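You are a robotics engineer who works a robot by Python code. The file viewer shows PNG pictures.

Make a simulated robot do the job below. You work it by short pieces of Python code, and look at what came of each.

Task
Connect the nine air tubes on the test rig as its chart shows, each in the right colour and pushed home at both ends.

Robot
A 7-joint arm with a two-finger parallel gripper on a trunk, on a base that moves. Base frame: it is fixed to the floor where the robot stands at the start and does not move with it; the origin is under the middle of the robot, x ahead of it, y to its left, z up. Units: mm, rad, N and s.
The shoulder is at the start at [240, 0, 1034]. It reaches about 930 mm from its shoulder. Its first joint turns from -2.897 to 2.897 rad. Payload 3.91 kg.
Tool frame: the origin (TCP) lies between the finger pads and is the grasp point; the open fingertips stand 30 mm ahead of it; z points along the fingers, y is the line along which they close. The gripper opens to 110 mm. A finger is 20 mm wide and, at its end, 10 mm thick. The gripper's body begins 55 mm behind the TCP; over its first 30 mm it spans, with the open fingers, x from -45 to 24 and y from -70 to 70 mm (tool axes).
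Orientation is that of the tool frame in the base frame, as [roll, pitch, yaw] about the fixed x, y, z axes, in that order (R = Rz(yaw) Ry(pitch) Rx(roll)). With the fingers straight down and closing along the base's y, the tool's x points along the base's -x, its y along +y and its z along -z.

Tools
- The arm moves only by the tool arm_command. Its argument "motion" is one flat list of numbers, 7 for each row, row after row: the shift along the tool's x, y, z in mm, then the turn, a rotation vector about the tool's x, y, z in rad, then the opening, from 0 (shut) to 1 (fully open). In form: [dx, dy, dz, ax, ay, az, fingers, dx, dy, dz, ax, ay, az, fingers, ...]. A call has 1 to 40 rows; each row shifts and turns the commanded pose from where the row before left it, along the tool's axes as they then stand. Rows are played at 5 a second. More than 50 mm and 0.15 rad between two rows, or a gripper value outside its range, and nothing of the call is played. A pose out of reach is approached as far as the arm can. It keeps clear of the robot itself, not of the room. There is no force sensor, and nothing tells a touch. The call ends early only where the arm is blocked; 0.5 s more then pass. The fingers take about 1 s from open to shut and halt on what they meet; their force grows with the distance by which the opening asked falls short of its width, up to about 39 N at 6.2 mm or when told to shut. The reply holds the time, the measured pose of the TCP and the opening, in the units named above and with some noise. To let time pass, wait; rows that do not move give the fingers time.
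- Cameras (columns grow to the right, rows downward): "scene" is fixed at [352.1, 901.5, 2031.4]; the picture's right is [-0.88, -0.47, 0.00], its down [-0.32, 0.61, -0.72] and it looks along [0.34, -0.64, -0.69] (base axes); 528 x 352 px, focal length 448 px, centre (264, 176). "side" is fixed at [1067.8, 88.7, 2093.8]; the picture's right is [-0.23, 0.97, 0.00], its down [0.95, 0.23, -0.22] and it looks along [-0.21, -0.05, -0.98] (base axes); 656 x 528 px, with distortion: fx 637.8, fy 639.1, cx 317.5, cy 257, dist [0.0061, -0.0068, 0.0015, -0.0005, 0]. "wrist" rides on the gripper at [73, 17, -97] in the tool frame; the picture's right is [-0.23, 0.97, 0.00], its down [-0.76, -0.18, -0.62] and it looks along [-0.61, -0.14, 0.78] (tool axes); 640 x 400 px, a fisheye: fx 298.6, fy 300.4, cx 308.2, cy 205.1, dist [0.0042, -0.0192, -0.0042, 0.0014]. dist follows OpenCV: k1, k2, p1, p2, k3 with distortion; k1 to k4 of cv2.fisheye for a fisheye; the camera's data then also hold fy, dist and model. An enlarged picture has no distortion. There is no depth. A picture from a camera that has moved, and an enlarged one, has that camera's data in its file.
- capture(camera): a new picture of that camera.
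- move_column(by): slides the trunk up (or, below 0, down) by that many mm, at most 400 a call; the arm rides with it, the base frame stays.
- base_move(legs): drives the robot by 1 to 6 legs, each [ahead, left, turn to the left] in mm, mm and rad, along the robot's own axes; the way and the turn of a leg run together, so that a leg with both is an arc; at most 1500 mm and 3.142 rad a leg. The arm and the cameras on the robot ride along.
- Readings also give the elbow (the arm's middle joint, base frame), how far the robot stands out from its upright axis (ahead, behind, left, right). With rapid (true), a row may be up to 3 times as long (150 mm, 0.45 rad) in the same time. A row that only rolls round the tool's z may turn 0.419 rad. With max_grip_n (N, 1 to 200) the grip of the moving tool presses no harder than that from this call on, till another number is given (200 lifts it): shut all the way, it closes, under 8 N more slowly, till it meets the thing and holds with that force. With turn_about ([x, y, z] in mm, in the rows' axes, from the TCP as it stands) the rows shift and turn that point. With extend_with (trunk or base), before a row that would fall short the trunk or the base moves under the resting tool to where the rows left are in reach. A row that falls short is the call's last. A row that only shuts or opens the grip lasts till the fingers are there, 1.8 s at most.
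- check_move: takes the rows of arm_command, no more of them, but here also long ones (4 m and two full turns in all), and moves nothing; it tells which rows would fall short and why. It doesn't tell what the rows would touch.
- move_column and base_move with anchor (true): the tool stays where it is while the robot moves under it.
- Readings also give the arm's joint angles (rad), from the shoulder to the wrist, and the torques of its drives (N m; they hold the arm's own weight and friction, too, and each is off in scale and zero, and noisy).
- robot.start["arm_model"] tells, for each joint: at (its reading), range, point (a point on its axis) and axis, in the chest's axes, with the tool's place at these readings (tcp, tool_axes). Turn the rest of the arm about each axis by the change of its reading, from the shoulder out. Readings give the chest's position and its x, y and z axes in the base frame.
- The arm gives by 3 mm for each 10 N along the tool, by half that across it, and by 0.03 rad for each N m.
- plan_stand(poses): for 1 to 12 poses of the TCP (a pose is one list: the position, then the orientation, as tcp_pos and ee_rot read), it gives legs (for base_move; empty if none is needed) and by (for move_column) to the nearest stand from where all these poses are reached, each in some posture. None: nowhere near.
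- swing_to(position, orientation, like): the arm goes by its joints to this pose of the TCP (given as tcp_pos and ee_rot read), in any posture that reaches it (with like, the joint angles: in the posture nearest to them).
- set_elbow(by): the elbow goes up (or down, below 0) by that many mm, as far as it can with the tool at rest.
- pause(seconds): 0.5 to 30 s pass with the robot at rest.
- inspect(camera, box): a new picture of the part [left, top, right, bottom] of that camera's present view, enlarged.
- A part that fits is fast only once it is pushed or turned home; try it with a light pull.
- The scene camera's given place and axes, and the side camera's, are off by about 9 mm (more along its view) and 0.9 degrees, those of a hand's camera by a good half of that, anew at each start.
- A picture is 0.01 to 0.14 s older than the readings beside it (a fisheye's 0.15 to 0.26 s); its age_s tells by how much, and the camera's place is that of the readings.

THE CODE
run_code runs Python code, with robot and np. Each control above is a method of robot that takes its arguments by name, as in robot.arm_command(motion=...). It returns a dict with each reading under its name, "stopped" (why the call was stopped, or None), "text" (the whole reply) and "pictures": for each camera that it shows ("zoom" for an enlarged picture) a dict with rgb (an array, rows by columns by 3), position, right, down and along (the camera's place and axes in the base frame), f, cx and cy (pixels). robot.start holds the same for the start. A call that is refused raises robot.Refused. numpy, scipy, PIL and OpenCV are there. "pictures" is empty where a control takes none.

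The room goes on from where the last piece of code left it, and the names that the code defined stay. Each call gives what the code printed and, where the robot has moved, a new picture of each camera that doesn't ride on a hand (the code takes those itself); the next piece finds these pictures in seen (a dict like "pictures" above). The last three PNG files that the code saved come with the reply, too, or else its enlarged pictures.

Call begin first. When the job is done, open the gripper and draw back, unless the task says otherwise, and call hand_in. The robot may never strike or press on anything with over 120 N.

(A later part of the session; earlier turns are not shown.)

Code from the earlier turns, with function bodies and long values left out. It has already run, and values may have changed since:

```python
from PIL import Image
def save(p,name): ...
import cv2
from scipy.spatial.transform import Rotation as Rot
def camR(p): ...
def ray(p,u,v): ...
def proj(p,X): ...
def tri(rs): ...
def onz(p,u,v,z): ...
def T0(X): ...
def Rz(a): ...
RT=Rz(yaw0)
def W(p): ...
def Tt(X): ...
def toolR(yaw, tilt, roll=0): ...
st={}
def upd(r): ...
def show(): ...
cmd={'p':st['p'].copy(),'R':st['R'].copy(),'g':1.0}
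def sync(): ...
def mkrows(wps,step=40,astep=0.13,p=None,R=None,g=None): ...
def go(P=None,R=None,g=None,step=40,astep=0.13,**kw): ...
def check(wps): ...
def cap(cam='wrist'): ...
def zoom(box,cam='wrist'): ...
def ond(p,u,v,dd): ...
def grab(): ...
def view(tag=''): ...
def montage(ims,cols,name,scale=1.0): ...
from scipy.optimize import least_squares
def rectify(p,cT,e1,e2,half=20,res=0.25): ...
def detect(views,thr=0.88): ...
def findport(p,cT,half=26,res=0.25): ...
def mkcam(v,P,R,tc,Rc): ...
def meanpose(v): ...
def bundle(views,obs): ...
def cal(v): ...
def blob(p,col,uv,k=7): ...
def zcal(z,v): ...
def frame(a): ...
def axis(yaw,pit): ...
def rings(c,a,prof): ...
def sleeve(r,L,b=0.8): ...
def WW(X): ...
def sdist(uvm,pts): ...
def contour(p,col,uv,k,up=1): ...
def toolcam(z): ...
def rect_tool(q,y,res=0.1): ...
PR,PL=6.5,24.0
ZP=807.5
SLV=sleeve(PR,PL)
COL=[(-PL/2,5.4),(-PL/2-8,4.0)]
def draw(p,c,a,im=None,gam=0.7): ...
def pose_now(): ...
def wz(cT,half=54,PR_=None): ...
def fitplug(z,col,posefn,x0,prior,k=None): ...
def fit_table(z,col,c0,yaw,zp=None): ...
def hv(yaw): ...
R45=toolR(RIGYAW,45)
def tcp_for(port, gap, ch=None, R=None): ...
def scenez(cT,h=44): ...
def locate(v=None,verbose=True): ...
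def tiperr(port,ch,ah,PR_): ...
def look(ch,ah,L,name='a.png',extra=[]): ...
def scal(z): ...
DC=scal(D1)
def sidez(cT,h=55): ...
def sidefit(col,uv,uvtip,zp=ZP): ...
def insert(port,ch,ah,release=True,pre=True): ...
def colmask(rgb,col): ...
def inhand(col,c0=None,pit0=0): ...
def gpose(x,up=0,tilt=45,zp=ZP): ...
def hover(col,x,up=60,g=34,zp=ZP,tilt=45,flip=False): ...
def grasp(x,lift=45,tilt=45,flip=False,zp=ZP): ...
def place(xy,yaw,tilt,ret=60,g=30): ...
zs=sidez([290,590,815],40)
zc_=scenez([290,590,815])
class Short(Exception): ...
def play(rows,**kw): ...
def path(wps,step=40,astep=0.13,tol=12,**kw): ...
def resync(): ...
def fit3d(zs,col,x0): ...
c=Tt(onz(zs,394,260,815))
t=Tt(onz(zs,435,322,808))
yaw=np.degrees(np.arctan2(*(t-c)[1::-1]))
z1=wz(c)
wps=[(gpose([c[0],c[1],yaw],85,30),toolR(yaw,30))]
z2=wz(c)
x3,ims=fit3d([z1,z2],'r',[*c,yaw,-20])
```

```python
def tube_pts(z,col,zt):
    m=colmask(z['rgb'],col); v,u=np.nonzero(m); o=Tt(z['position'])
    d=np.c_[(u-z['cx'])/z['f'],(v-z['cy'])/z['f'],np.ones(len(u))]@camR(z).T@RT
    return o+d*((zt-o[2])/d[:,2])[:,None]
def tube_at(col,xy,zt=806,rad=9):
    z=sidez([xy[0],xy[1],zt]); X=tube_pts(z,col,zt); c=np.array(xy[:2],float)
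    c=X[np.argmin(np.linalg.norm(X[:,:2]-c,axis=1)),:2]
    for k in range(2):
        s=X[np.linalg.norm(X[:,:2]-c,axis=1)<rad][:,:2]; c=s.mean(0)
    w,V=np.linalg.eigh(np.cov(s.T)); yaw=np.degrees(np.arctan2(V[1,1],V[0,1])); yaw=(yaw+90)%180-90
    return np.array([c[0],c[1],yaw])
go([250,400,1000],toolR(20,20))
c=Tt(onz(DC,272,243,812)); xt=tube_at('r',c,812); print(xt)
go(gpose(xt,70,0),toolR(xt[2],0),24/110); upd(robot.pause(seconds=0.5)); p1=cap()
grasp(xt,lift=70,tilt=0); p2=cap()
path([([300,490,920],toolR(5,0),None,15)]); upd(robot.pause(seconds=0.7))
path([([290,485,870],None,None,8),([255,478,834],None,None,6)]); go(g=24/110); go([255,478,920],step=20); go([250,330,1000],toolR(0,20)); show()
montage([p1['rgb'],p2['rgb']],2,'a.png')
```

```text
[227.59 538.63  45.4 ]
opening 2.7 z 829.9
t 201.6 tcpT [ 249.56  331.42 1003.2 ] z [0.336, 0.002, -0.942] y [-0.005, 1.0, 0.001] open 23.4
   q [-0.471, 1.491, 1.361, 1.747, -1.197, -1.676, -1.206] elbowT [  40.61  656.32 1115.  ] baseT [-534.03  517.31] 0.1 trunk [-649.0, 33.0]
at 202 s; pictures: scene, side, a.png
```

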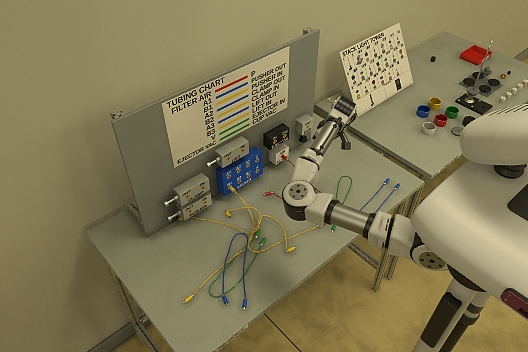

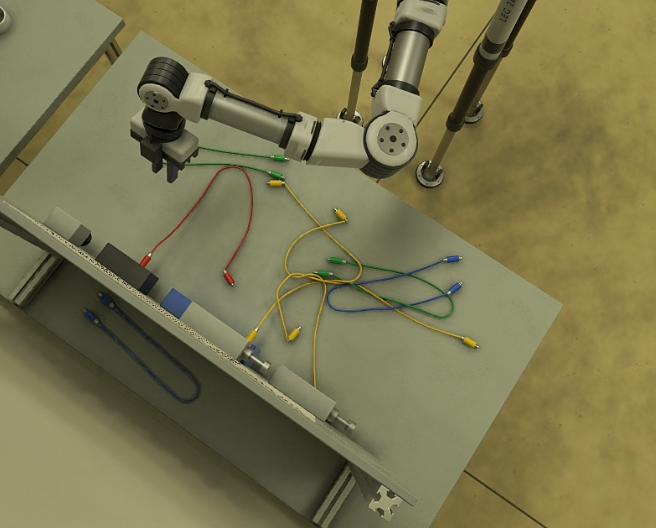

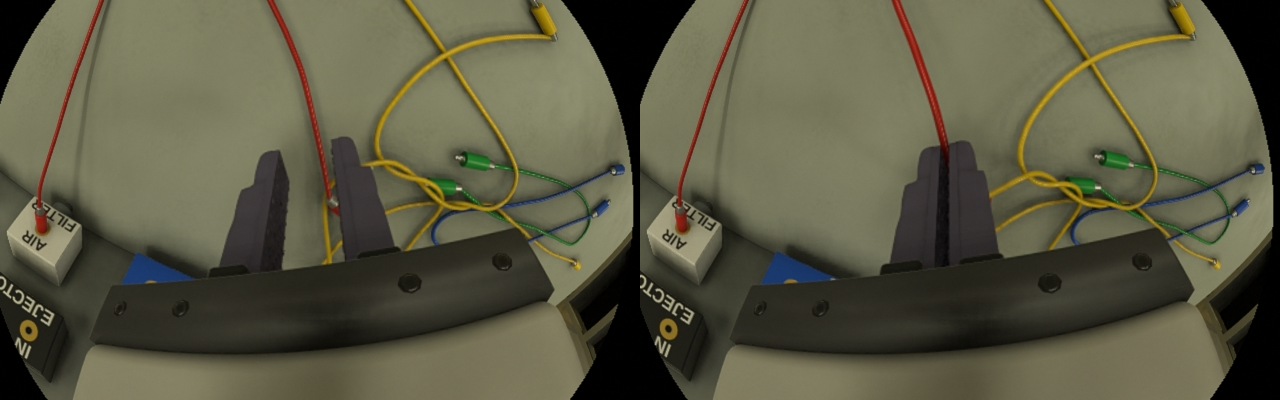

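```python
xa,ia=sidefit('r',(229,278),(234,286))
print(check([(gpose(xa,100),toolR(xa[2],45)),(gpose(xa,0),None)]))
go(gpose(xa,100),toolR(xa[2],45))
x1,im=hover('r',xa); show()
montage([ia,im],2,'a.png')
```

```text
side fit [338.92 506.91  66.69] 0.52
every row is in reach
wrist fit [339.2  510.15  68.28] 0.49 diff [0.28 3.24 1.59]
t 205.5 tcpT [331.32 489.02 888.8 ] z [0.283, 0.646, -0.709] y [-0.917, 0.398, -0.003] open 33.6
   q [-0.405, 1.463, 1.719, 1.372, -0.829, -1.829, -2.108] elbowT [  46.    631.29 1095.9 ] baseT [-534.09  517.18] 0.1 trunk [-656.0, 26.0]
at 206 s; pictures: scene, side, a.png
```

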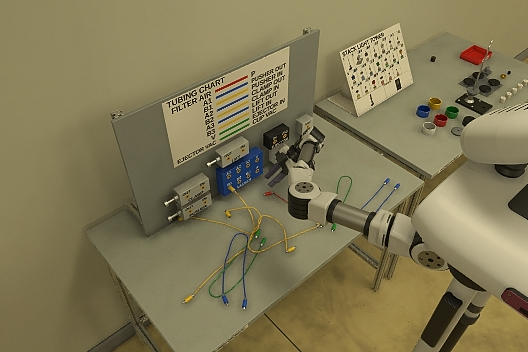

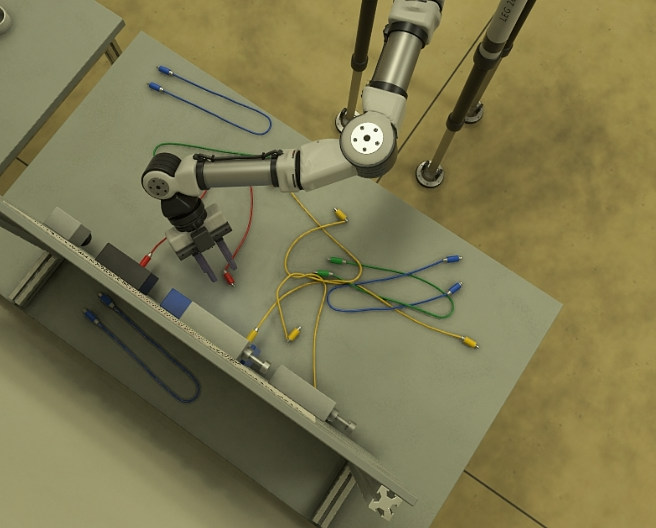

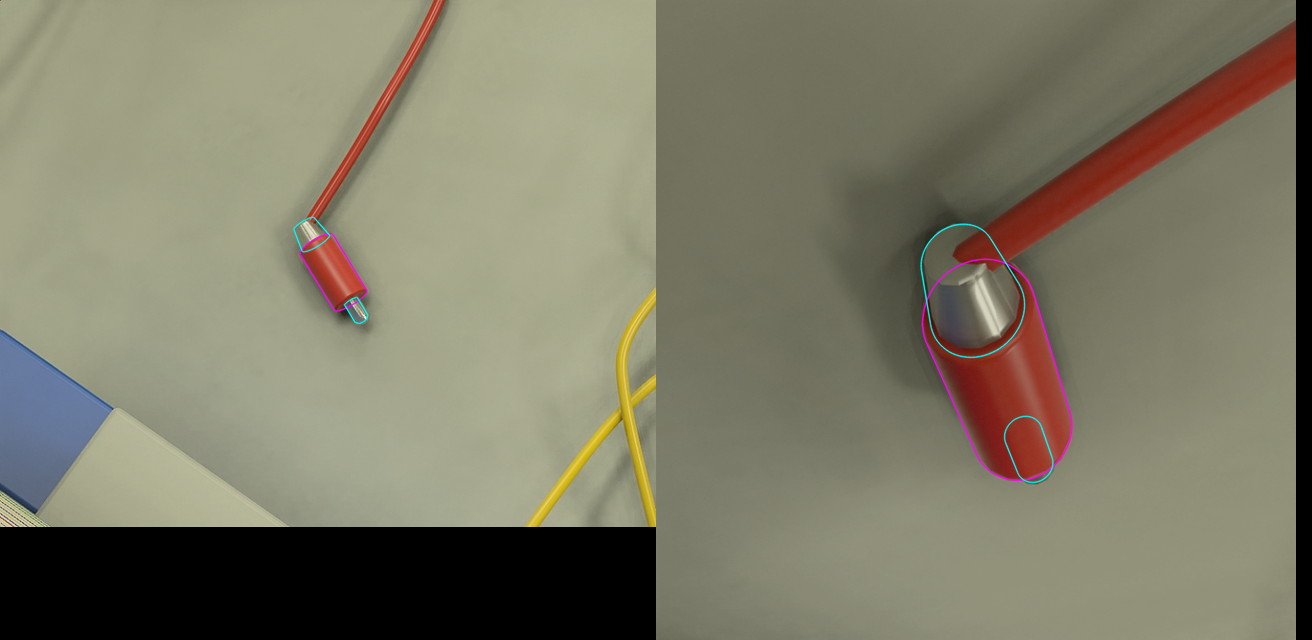

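```python
def blend(xs,xw,w=0.4):
    h=hv(xw[2])[:2]; o=np.array(xw,float); o[:2]+=w*((xs[:2]-xw[:2])@h)*h; return o
grasp(blend(xa,x1),lift=50); ch,ah,im1=inhand('r')
path([([315,492,885],R45,None,15)]); upd(robot.pause(seconds=0.7))
ch,ah,im2=inhand('r')
montage([im1,im2,sidez(Tt(cmd['p']+cmd['R']@ch),40)['rgb']],3,'a.png',0.8)
```

```text
opening 11.1 z 830.3
in hand [ 1.28 29.91  1.04  0.23 -0.35] n 218 92 tip shift fwd/left/up [ 0.94  0.1  -0.42]
in hand [ 0.75 30.69  2.81  0.08  0.87] n 284 137 tip shift fwd/left/up [ 1.85  0.39 -1.21]
at 213 s; pictures: scene, side, a.png
```

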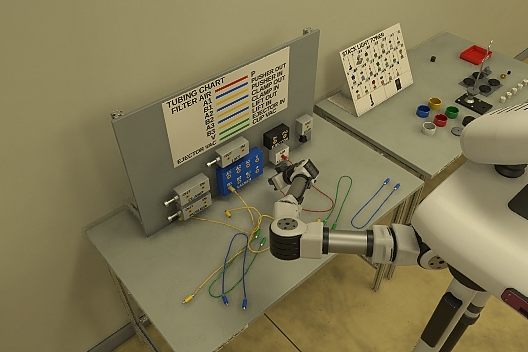

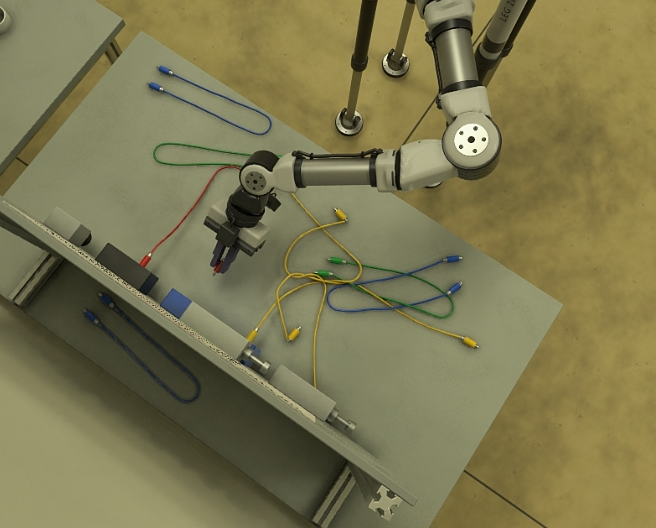

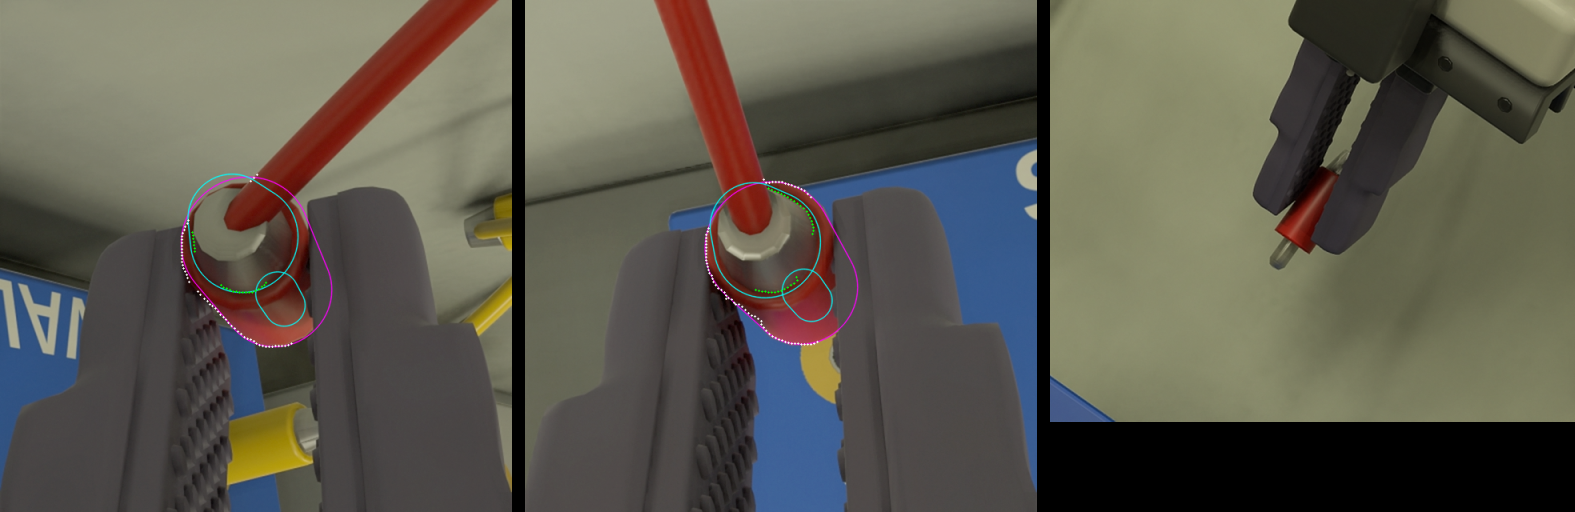

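```python
ok=insert('P',ch,ah); print(ok)
if ok:
    go([270,330,1000],toolR(0,30),34/110); resync()
    save(zoom([240,190,400,420],'side'),'b.png'); save(zoom([170,160,330,270],'scene'),'c.png')
```

```text
ports ['B3', 'B2', 'A1', 'PIN', 'CIN'] res px 0.23 true-cmd [ 0.44 -0.31  2.05] [-0.03  0.11 -0.21]
at 22 [-21.61  -0.54   0.56]
at 3 [-2.59  0.19  0.13]
entered [ 3.41  0.36 -0.03] give [ 0.69  0.12 -2.11]
pushed [10.6   0.5  -0.17] give [ 2.42  0.1  -2.12]
pushed [10.55  0.49 -0.18] give [ 3.94  0.1  -2.17]
pushed [10.83  0.55 -0.28] give [ 5.13  0.12 -2.13]
pushed [10.92  0.5  -0.56] give [ 6.49  0.17 -1.96]
True
  ports ['B3', 'B2', 'V', 'A3', 'A2', 'A1', 'EIN', 'LIN', 'PIN', 'CIN', 'LOUT'] res px 0.06 true-cmd [-0.56  1.41  2.81] [-0.05  0.05 -0.12]
at 227 s; pictures: scene, side, a.png, b.png, c.png
```

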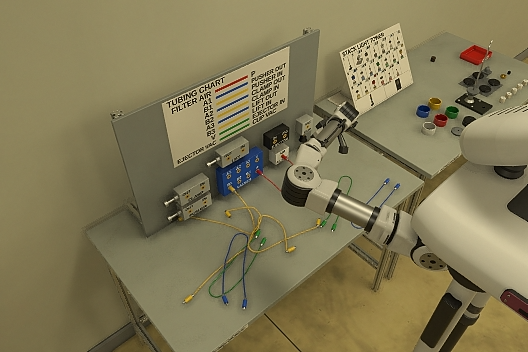

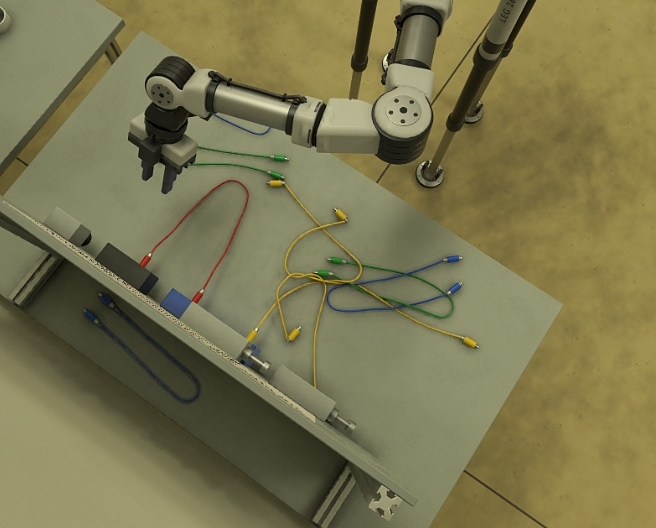

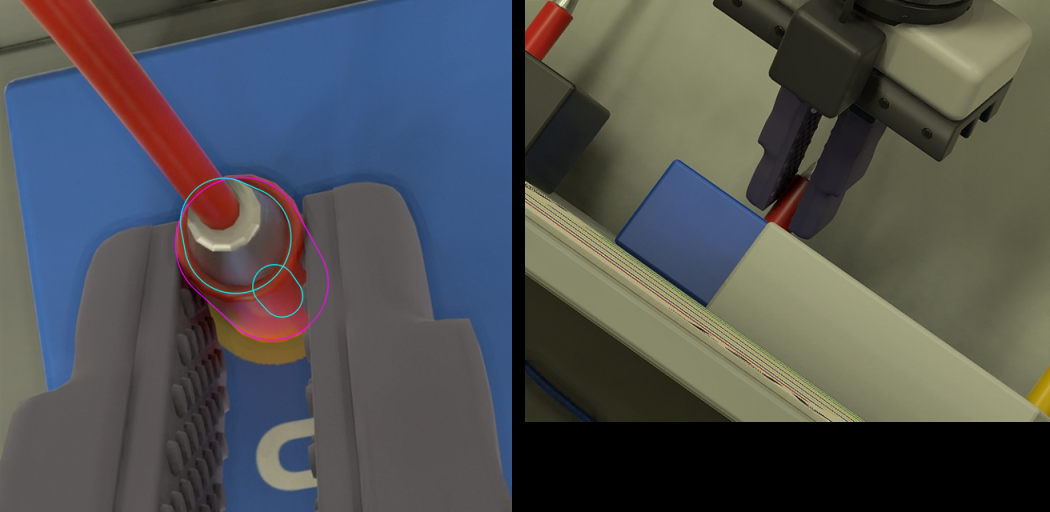

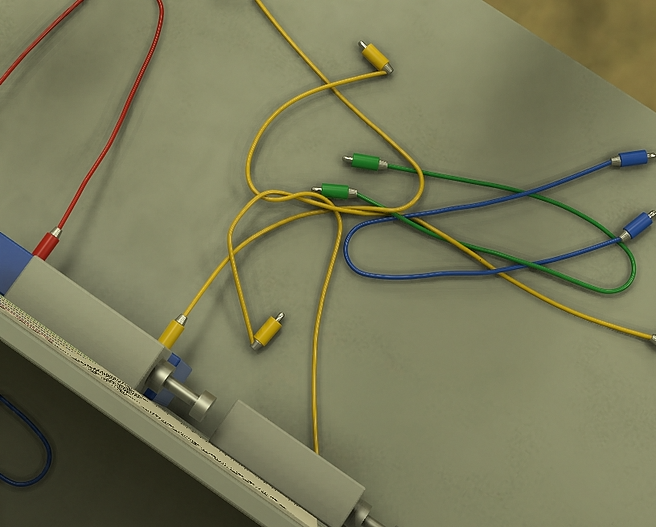

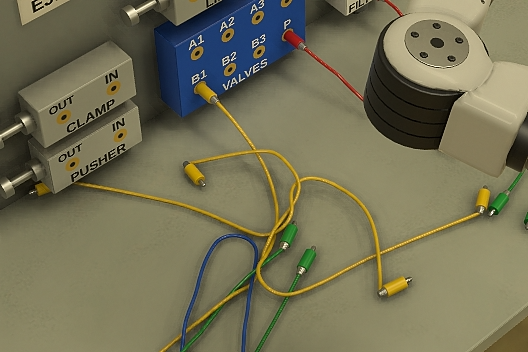

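```python
xa,ia=sidefit('y',(294,333),(299,326))
go([300,600,1000],toolR(0,25))
xx=xa-[0,0,180] if xa[2]>90 else xa+[0,0,180]
go(gpose(xx,70,25),toolR(xx[2],25),25/110); upd(robot.pause(seconds=0.5))
z=wz([xa[0],xa[1],ZP]); x1,q,im=fit_table(z,'y',xa[:2],xa[2]); print(x1,q); show()
montage([ia,im],2,'a.png')
```

```text
side fit [356.47 682.15 173.78] 0.79
[357.48 683.9  173.48] 0.6452599388379205
t 230.8 tcpT [343.32 681.18 901.3 ] z [0.419, -0.044, -0.907] y [0.105, 0.994, 0.001] open 25.1
   q [-1.033, 1.539, 1.646, 1.475, -1.389, -1.082, -0.377] elbowT [ -81.41  810.49 1117.5 ] baseT [-534.09  517.18] 0.1 trunk [-645.0, 37.0]
at 231 s; pictures: scene, side, a.png
```

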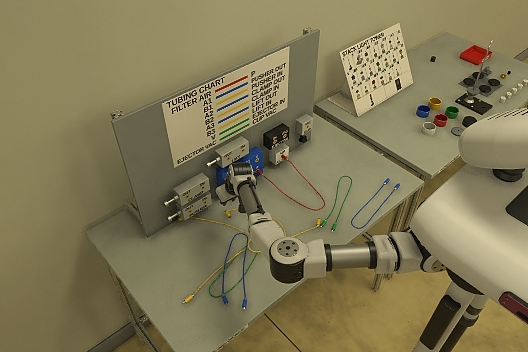

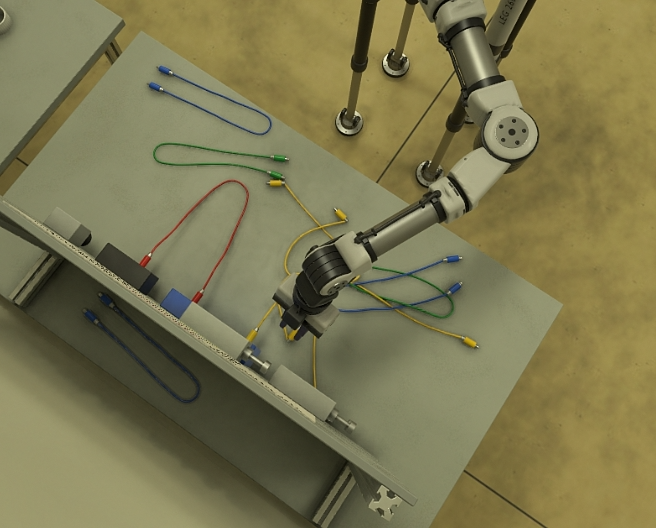

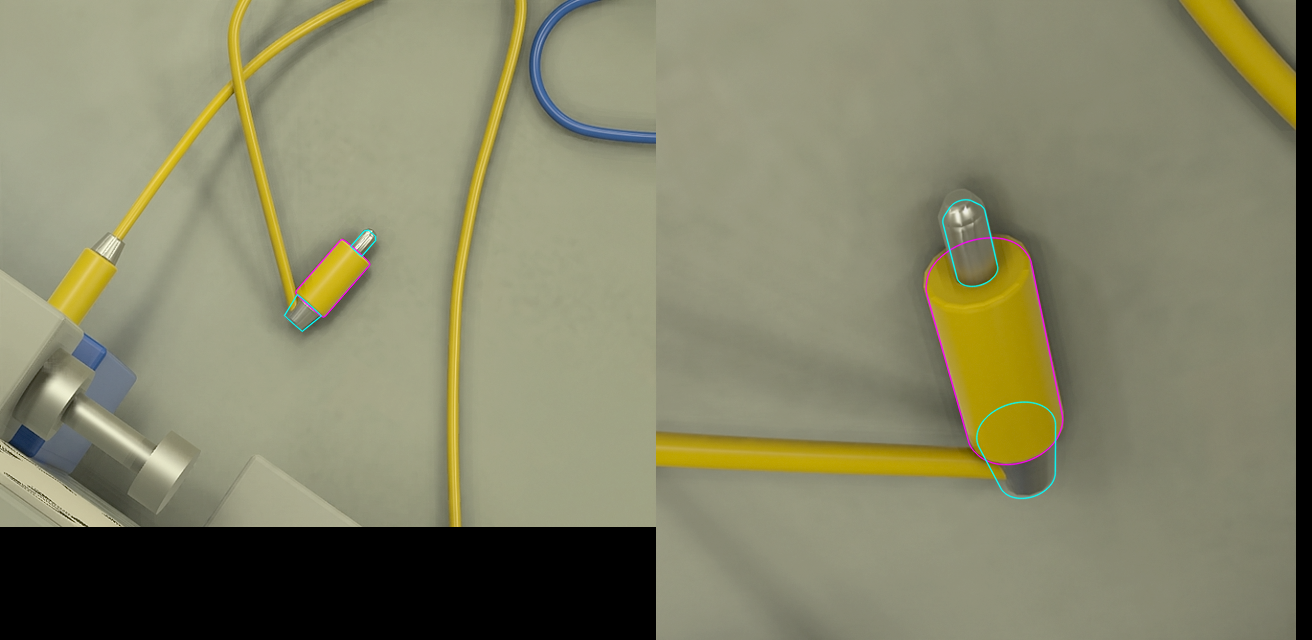

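```python
xg=x1+np.r_[6*hv(x1[2])[:2],0]
grasp(xg,tilt=25,flip=True,lift=40)
path([([300,640,930],None,None,15),([220,610,965],toolR(-20,25),None,15),([140,630,930],toolR(-40,25),None,15),([110,690,870],toolR(-60,25),None,15)]); upd(robot.pause(seconds=0.5)); show()
save(zoom([270,190,410,330],'side'),'a.png'); save(zoom([212,190,330,290],'scene'),'b.png')
```

```text
opening 11.7 z 832.4
t 241.7 tcpT [109.95 688.29 870.3 ] z [0.211, -0.367, -0.906] y [0.864, 0.504, -0.003] open 11.7
   q [-1.609, 1.45, 1.688, 2.023, -1.684, -1.171, 0.684] elbowT [-279.25  878.19 1082.1 ] baseT [-534.09  517.18] 0.1 trunk [-645.0, 37.0]
at 242 s; pictures: scene, side, a.png, b.png
```

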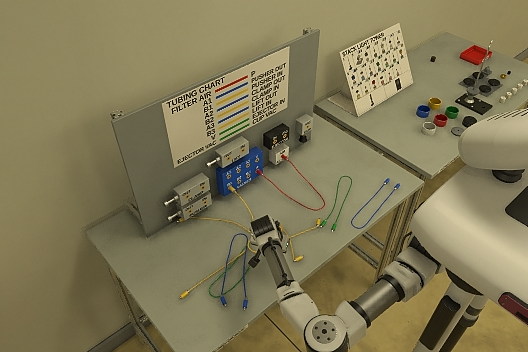

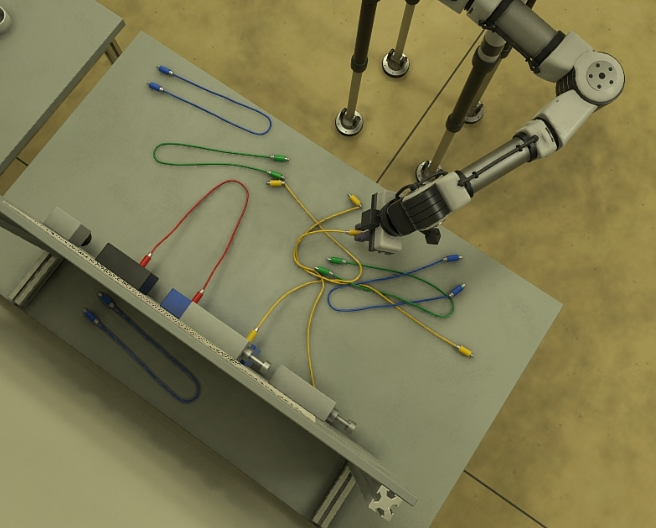

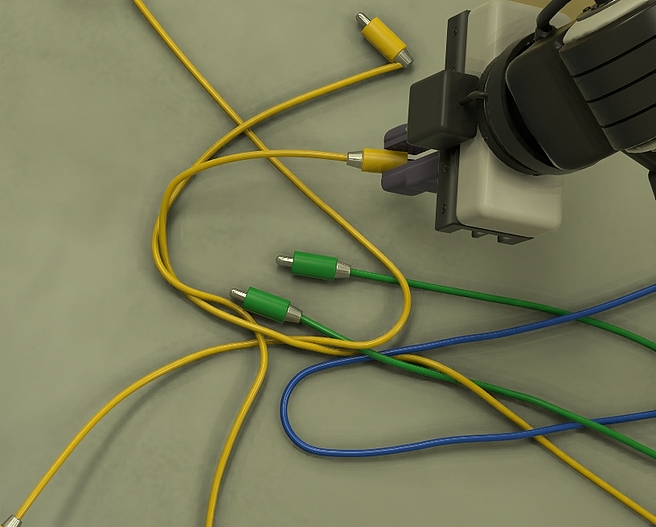

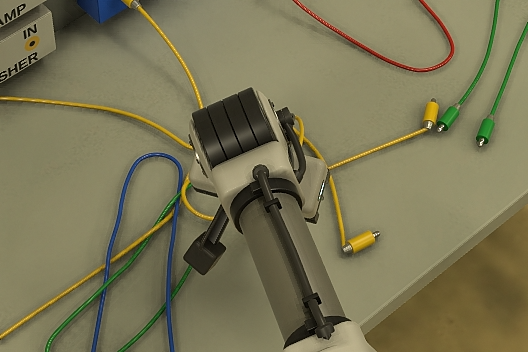

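```python
z=zoom([270,215,380,303],'side'); Image.fromarray(cv2.resize(z['rgb'][50:470,100:520].astype(np.uint8),None,fx=2.4,fy=2.4,interpolation=cv2.INTER_CUBIC)).save('a.png')
save(cap(),'b.png')
```

```text
at 242 s; pictures: a.png, b.png
```

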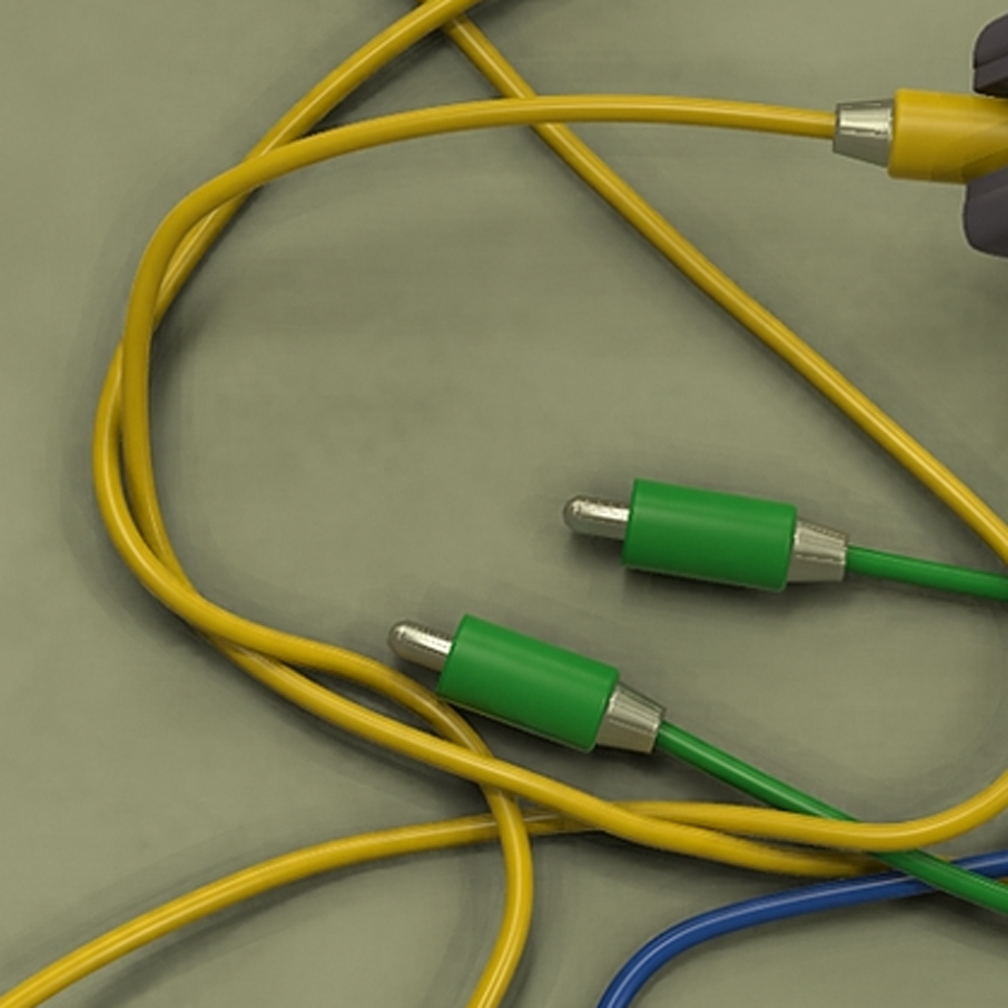

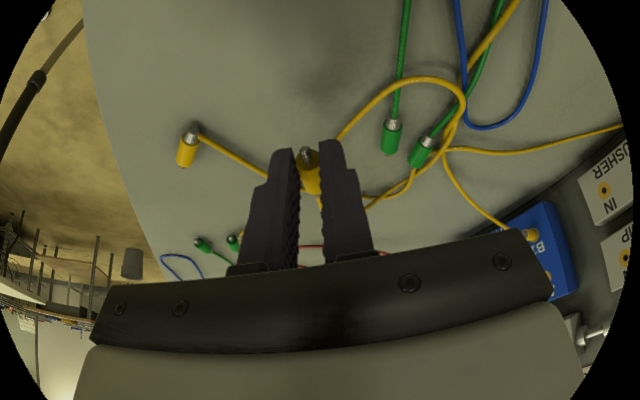

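```python
place((95,700),-60,25,g=26)
go([100,830,1000],toolR(-60,10))
xa,ia=sidefit('y',(354,200),(348,193)); save(zoom([270,180,410,320],'side'),'b.png'); Image.fromarray(ia).save('a.png')
```

```text
side fit [  50.76  631.98 -143.36] 0.06
at 247 s; pictures: scene, side, b.png, a.png
```

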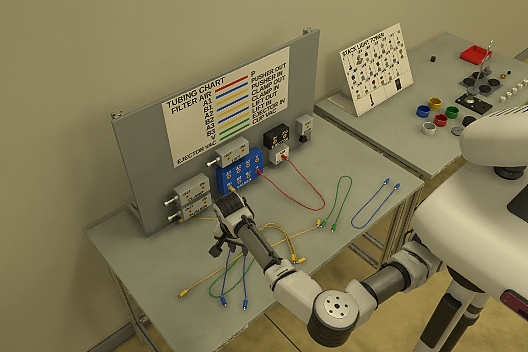

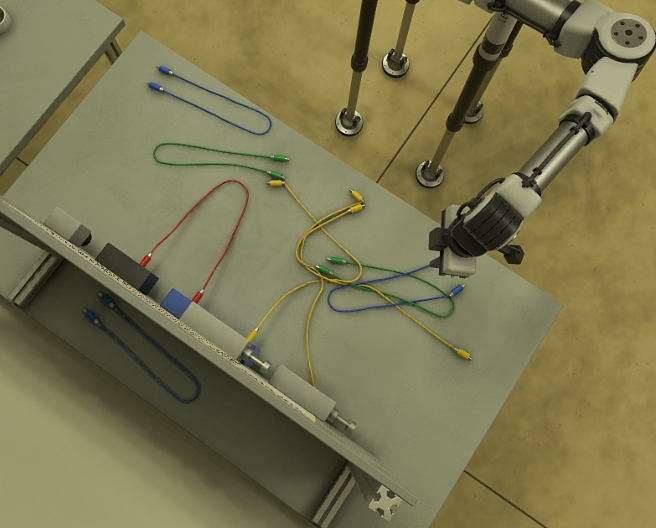

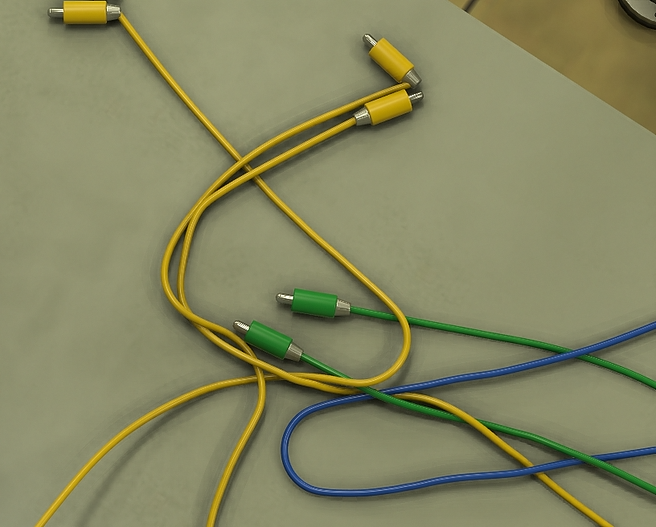

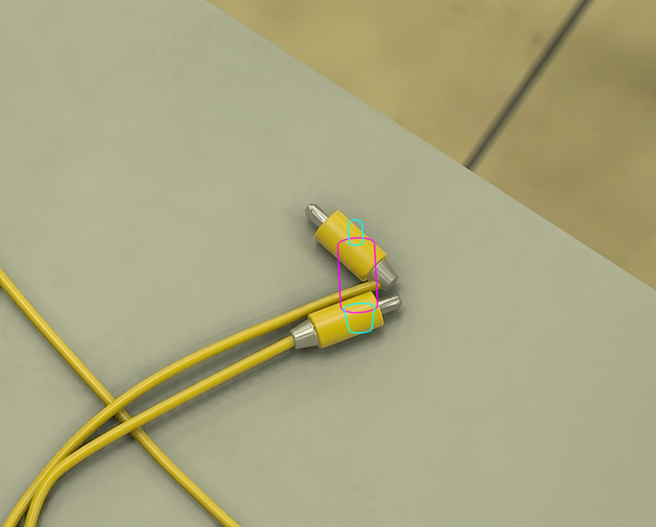

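```python
zs=sidez([50.76,632,ZP])
def pxpose(z,uv,uvtip,zp=ZP):
    c=Tt(onz(z,*uv,zp)); t=Tt(onz(z,*uvtip,zp)); return np.array([c[0],c[1],np.degrees(np.arctan2(*(t-c)[1::-1]))])
def wrap(a,c=0): return (a-c+180)%360-180+c
zs=sidez(Tt(onz(DC,354,200,ZP)))
xa=pxpose(zs,(346,240),(312,208)); print(xa)
go(gpose(xa,80,0),toolR(xa[2],0),22/110); upd(robot.pause(seconds=0.5)); show()
z=wz([xa[0],xa[1],ZP]); im=draw(z,np.r_[xa[:2],ZP],hv(xa[2])); montage([im,cap()['rgb']],2,'a.png')
```

```text
[  42.3   621.49 -100.21]
t 249.1 tcpT [ 42.12 620.24 908.6 ] z [-0.004, -0.002, -1.0] y [0.985, -0.173, -0.004] open 21.6
   q [-1.431, 1.686, 1.679, 2.314, -1.588, -1.414, 0.874] elbowT [-212.74  872.28 1170.8 ] baseT [-534.09  517.18] 0.1 trunk [-649.0, 33.0]
at 249 s; pictures: scene, side, a.png
```

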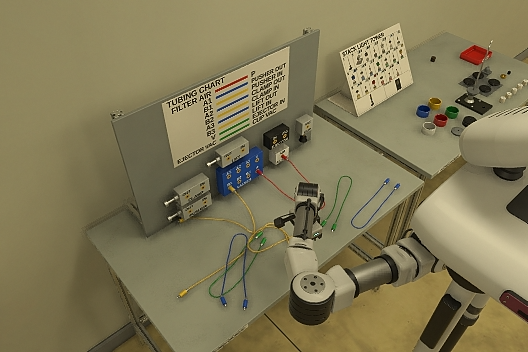

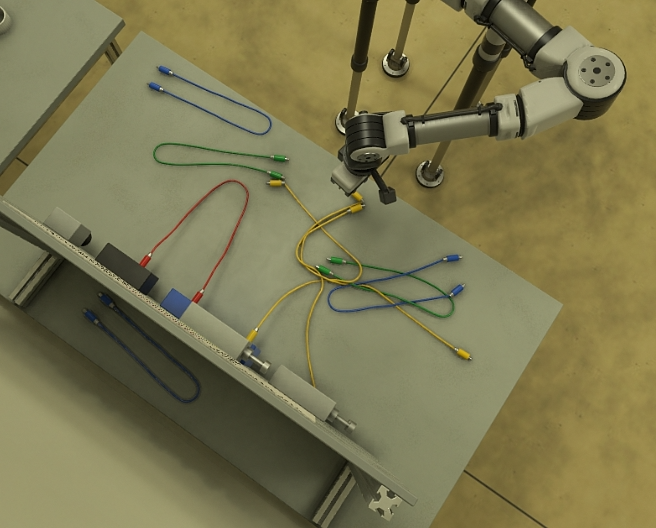

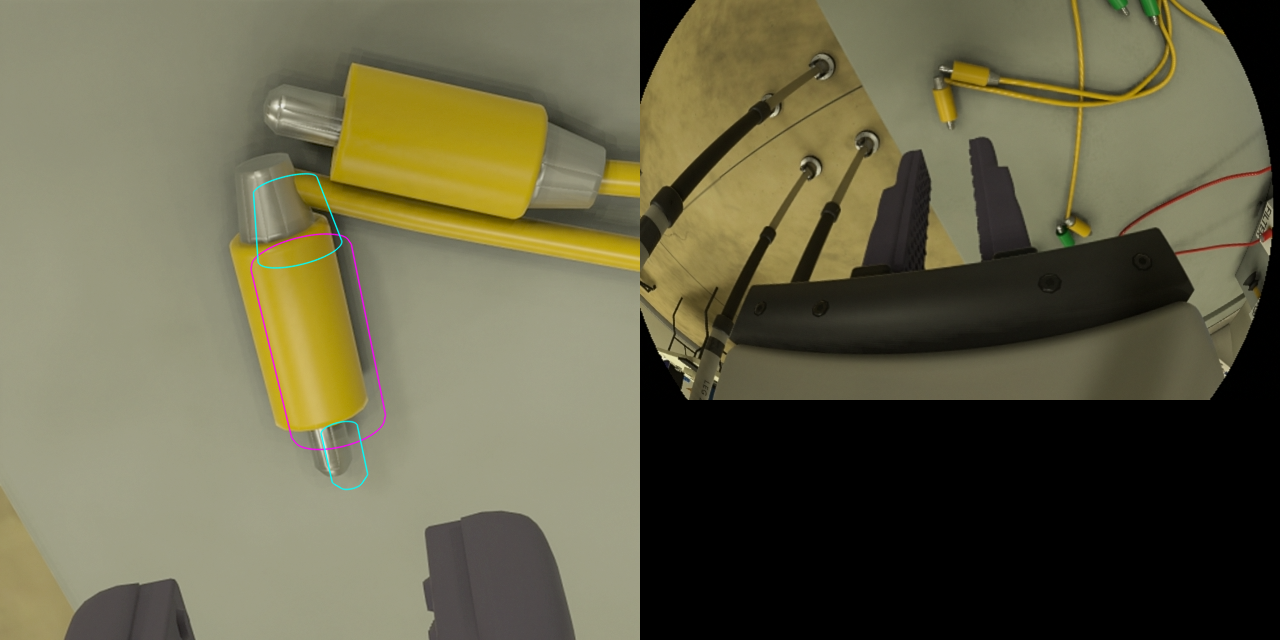

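```python
x1=pxpose(z,(299,325),(331,470)); print(x1)
xg=x1+np.r_[4*hv(x1[2])[:2],0]
grasp(xg,tilt=0,lift=60)
path([([90,660,960],toolR(-120,0),None,15),([130,760,930],toolR(-150,0),None,15),([160,800,870],None,None,15)]); upd(robot.pause(seconds=0.5)); show()
save(zoom([270,180,430,340],'side'),'a.png'); save(cap(),'b.png')
```

```text
[  40.73  624.72 -100.61]
opening 11.3 z 830.1
t 259.1 tcpT [160.14 799.15 870.2 ] z [-0.002, 0.001, -1.0] y [0.506, -0.863, -0.002] open 11.3
   q [-1.368, 1.548, 1.716, 1.656, -1.536, -1.433, 2.323] elbowT [-190.35  866.79 1125.9 ] baseT [-534.09  517.18] 0.1 trunk [-655.0, 27.0]
at 259 s; pictures: scene, side, a.png, b.png
```

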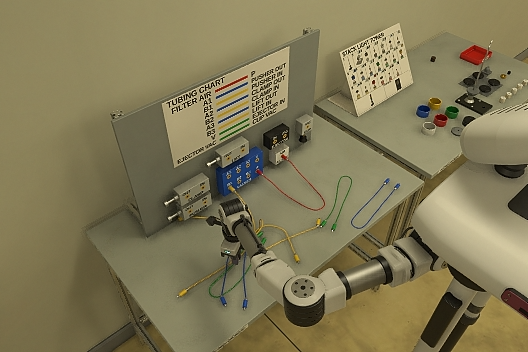

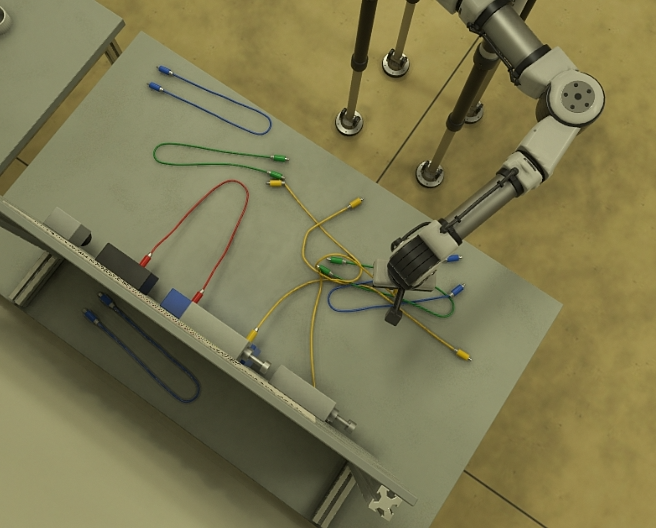

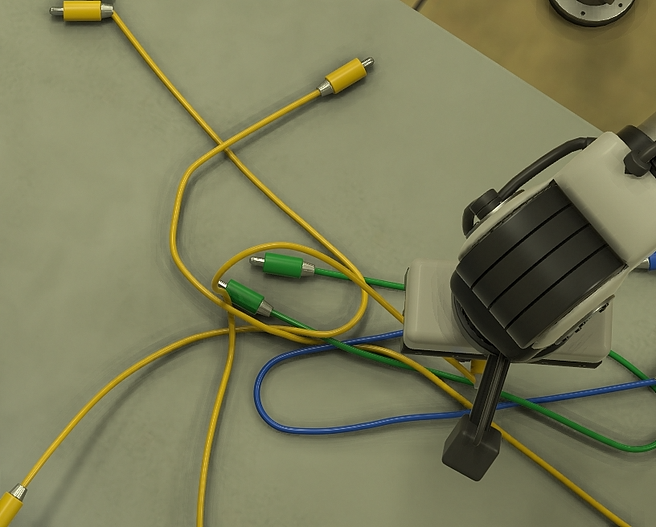

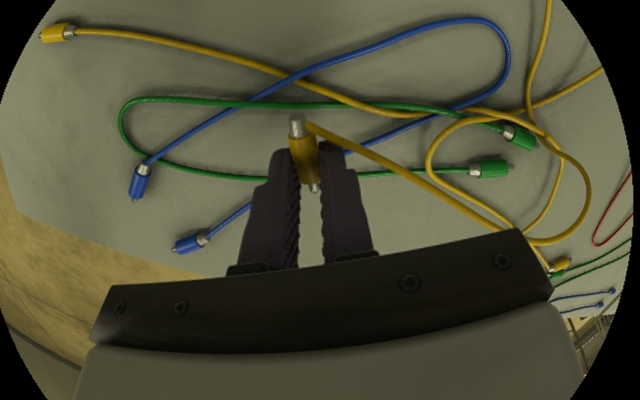

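```python
path([([95,760,870],toolR(-150,0),None,15)])
place((80,745),-150,0,g=24)
go([100,830,1000],toolR(-60,0))
xa,ia=sidefit('y',(355,203),(363,198)); save(zoom([270,180,430,340],'side'),'b.png'); Image.fromarray(ia).save('a.png')
```

```text
side fit [ 53.77 621.36 158.75] 0.74
at 267 s; pictures: scene, side, b.png, a.png
```

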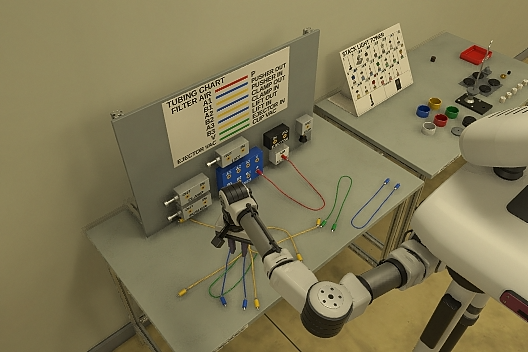

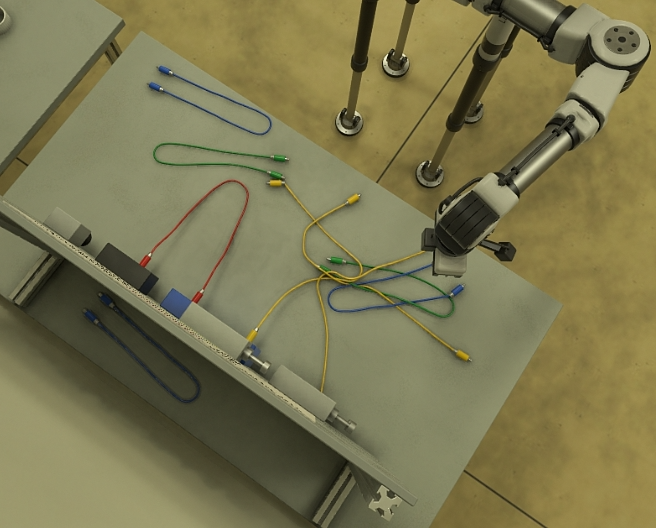

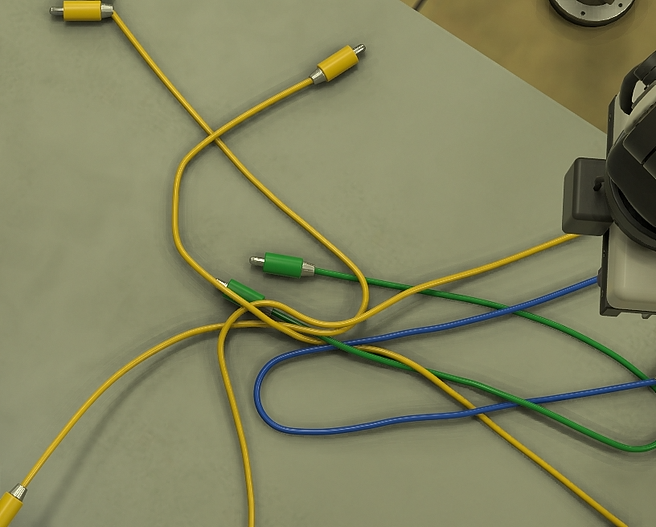

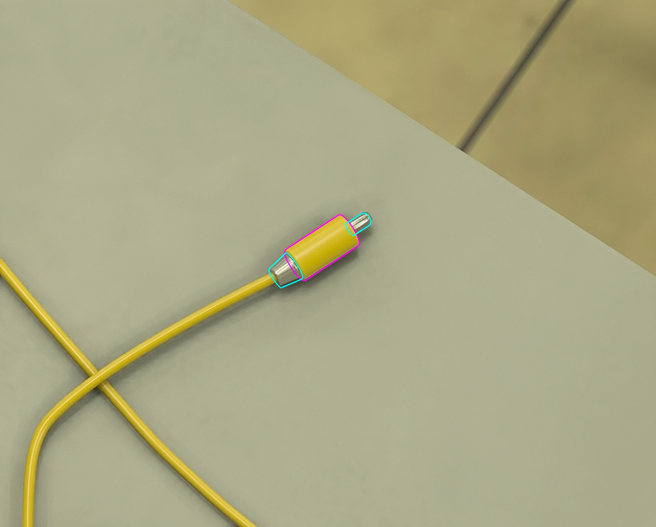

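```python
xx=np.array([xa[0],xa[1],wrap(xa[2]+180)])
go(gpose(xx,150,0),toolR(xx[2],0))
x1,im=hover('y',xa-[0,0,360],up=70,g=28,tilt=0,flip=True)
grasp(x1,tilt=0,flip=True,lift=60)
path([([120,620,980],toolR(-30,0),None,15),([215,700,1060],toolR(-60,0),None,15),([270,830,1000],toolR(-90,0),None,15),([300,920,880],toolR(-105,0),None,15)]); upd(robot.pause(seconds=0.5)); show()
save(zoom([270,220,470,420],'side'),'a.png'); save(zoom([170,190,310,320],'scene'),'b.png')
```

```text
wrist fit [  52.85  621.95 -201.38] 0.87 diff [-0.93  0.59 -0.13]
opening 11.4 z 831.0
t 284.4 tcpT [299.46 918.54 879.9 ] z [0.003, -0.001, -1.0] y [0.966, -0.259, 0.004] open 11.4
   q [-0.801, 1.492, 1.583, 0.431, -1.55, -1.491, 2.206] elbowT [ -23.47  756.03 1112.9 ] baseT [-534.09  517.18] 0.1 trunk [-654.0, 29.0]
at 284 s; pictures: scene, side, a.png, b.png
```

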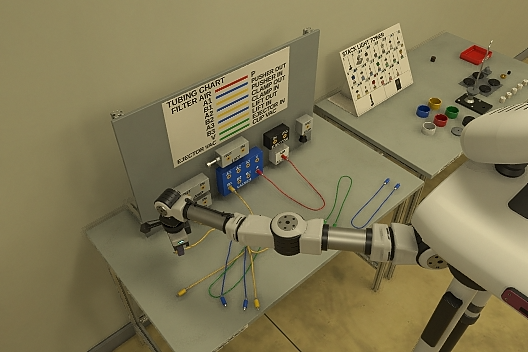

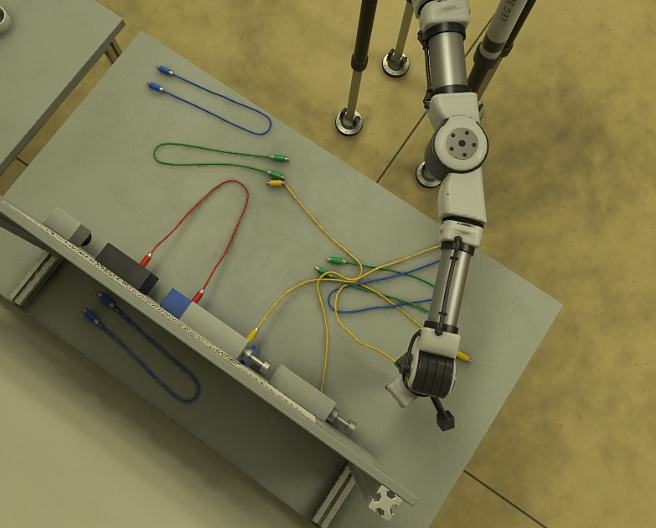

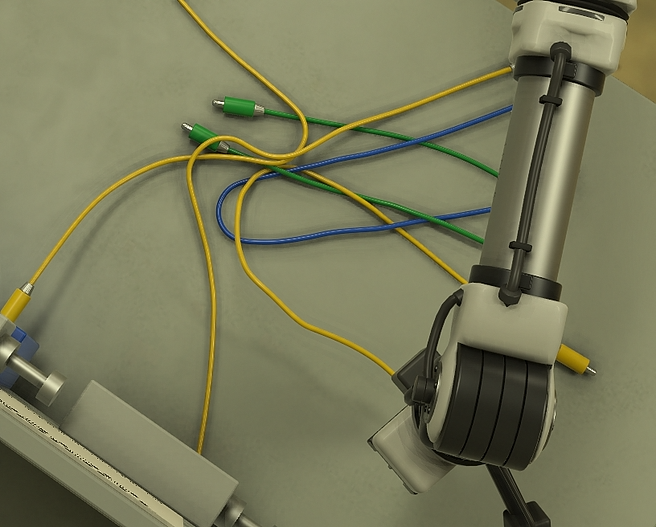

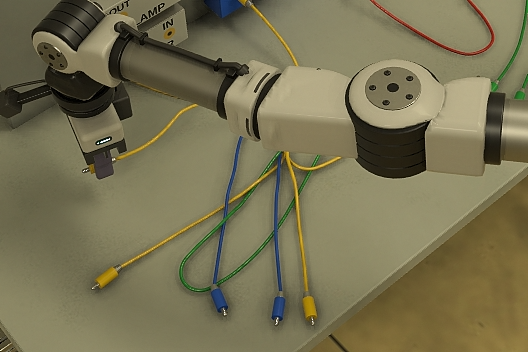

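```python
place((275,930),-105,0,g=24)
go([150,620,1020],toolR(-45,0)); show()
z=zoom([400,200,510,288],'side'); save(z,'a.png'); zs=scal(z)
```

```text
t 290.5 tcpT [ 150.45  618.5  1022.  ] z [0.007, 0.003, -1.0] y [0.707, 0.707, 0.007] open 24.5
   q [-1.19, 1.66, 1.395, 1.944, -1.714, -1.7, 0.019] elbowT [-131.82  842.14 1171.8 ] baseT [-534.09  517.18] 0.1 trunk [-649.0, 33.0]
at 290 s; pictures: scene, side, a.png
```

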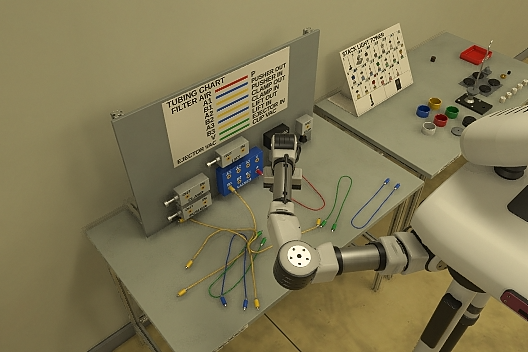

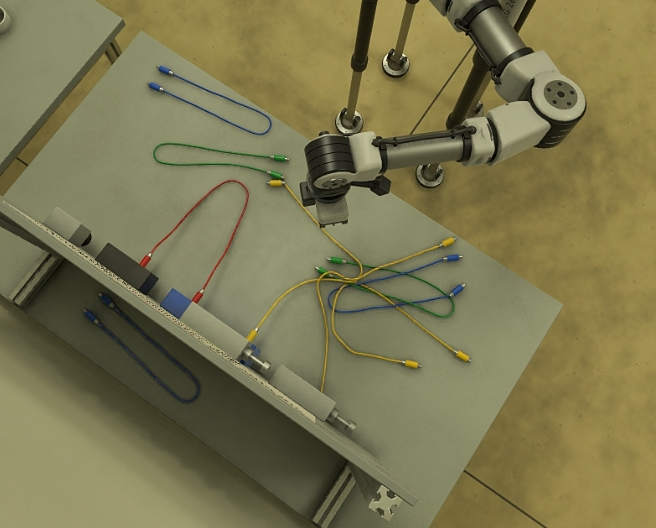

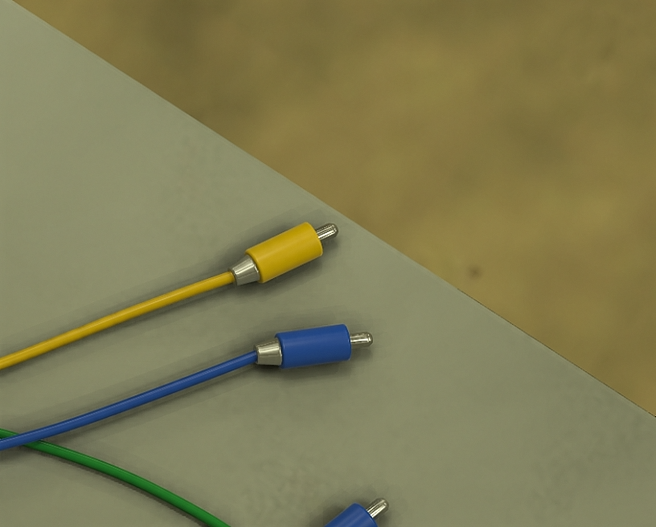

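```python
xa,ia=sidefit('y',(448,242),(456,238)); 
for t in (30,40,45):
    print(t,check([([100,780,1000],toolR(50,15)),(gpose(xa,70,t),toolR(xa[2],t)),(gpose(xa,0,t),None)]))
    print(t,check([([100,780,1000],toolR(-130,15)),(gpose(xa,70,t),toolR(xa[2],t)),(gpose(xa,0,t),None)]))
```

```text
side fit [ 18.84 834.74 150.  ] 0.54
30 every row is in reach
30 would fall short: row 3, 4 (row 3: joint 6, 7 at its end (1 is at the shoulder); short by 29.0 mm and 0.314 rad; another posture of the arm reaches the last pose; with extend_with the robot looks for a place from which the rows are in reach)
40 every row is in reach
40 would fall short: row 3, 4 (row 3: joint 6, 7 at its end (1 is at the shoulder); short by 27.0 mm and 0.314 rad; another posture of the arm reaches the last pose; with extend_with the robot looks for a place from which the rows are in reach)
45 every row is in reach
45 would fall short: row 3, 4 (row 3: joint 6, 7 at its end (1 is at the shoulder); short by 27.0 mm and 0.297 rad; another posture of the arm reaches the last pose; with extend_with the robot looks for a place from which the rows are in reach)
at 290 s; pictures: scene, side, 474_zoom.png
```

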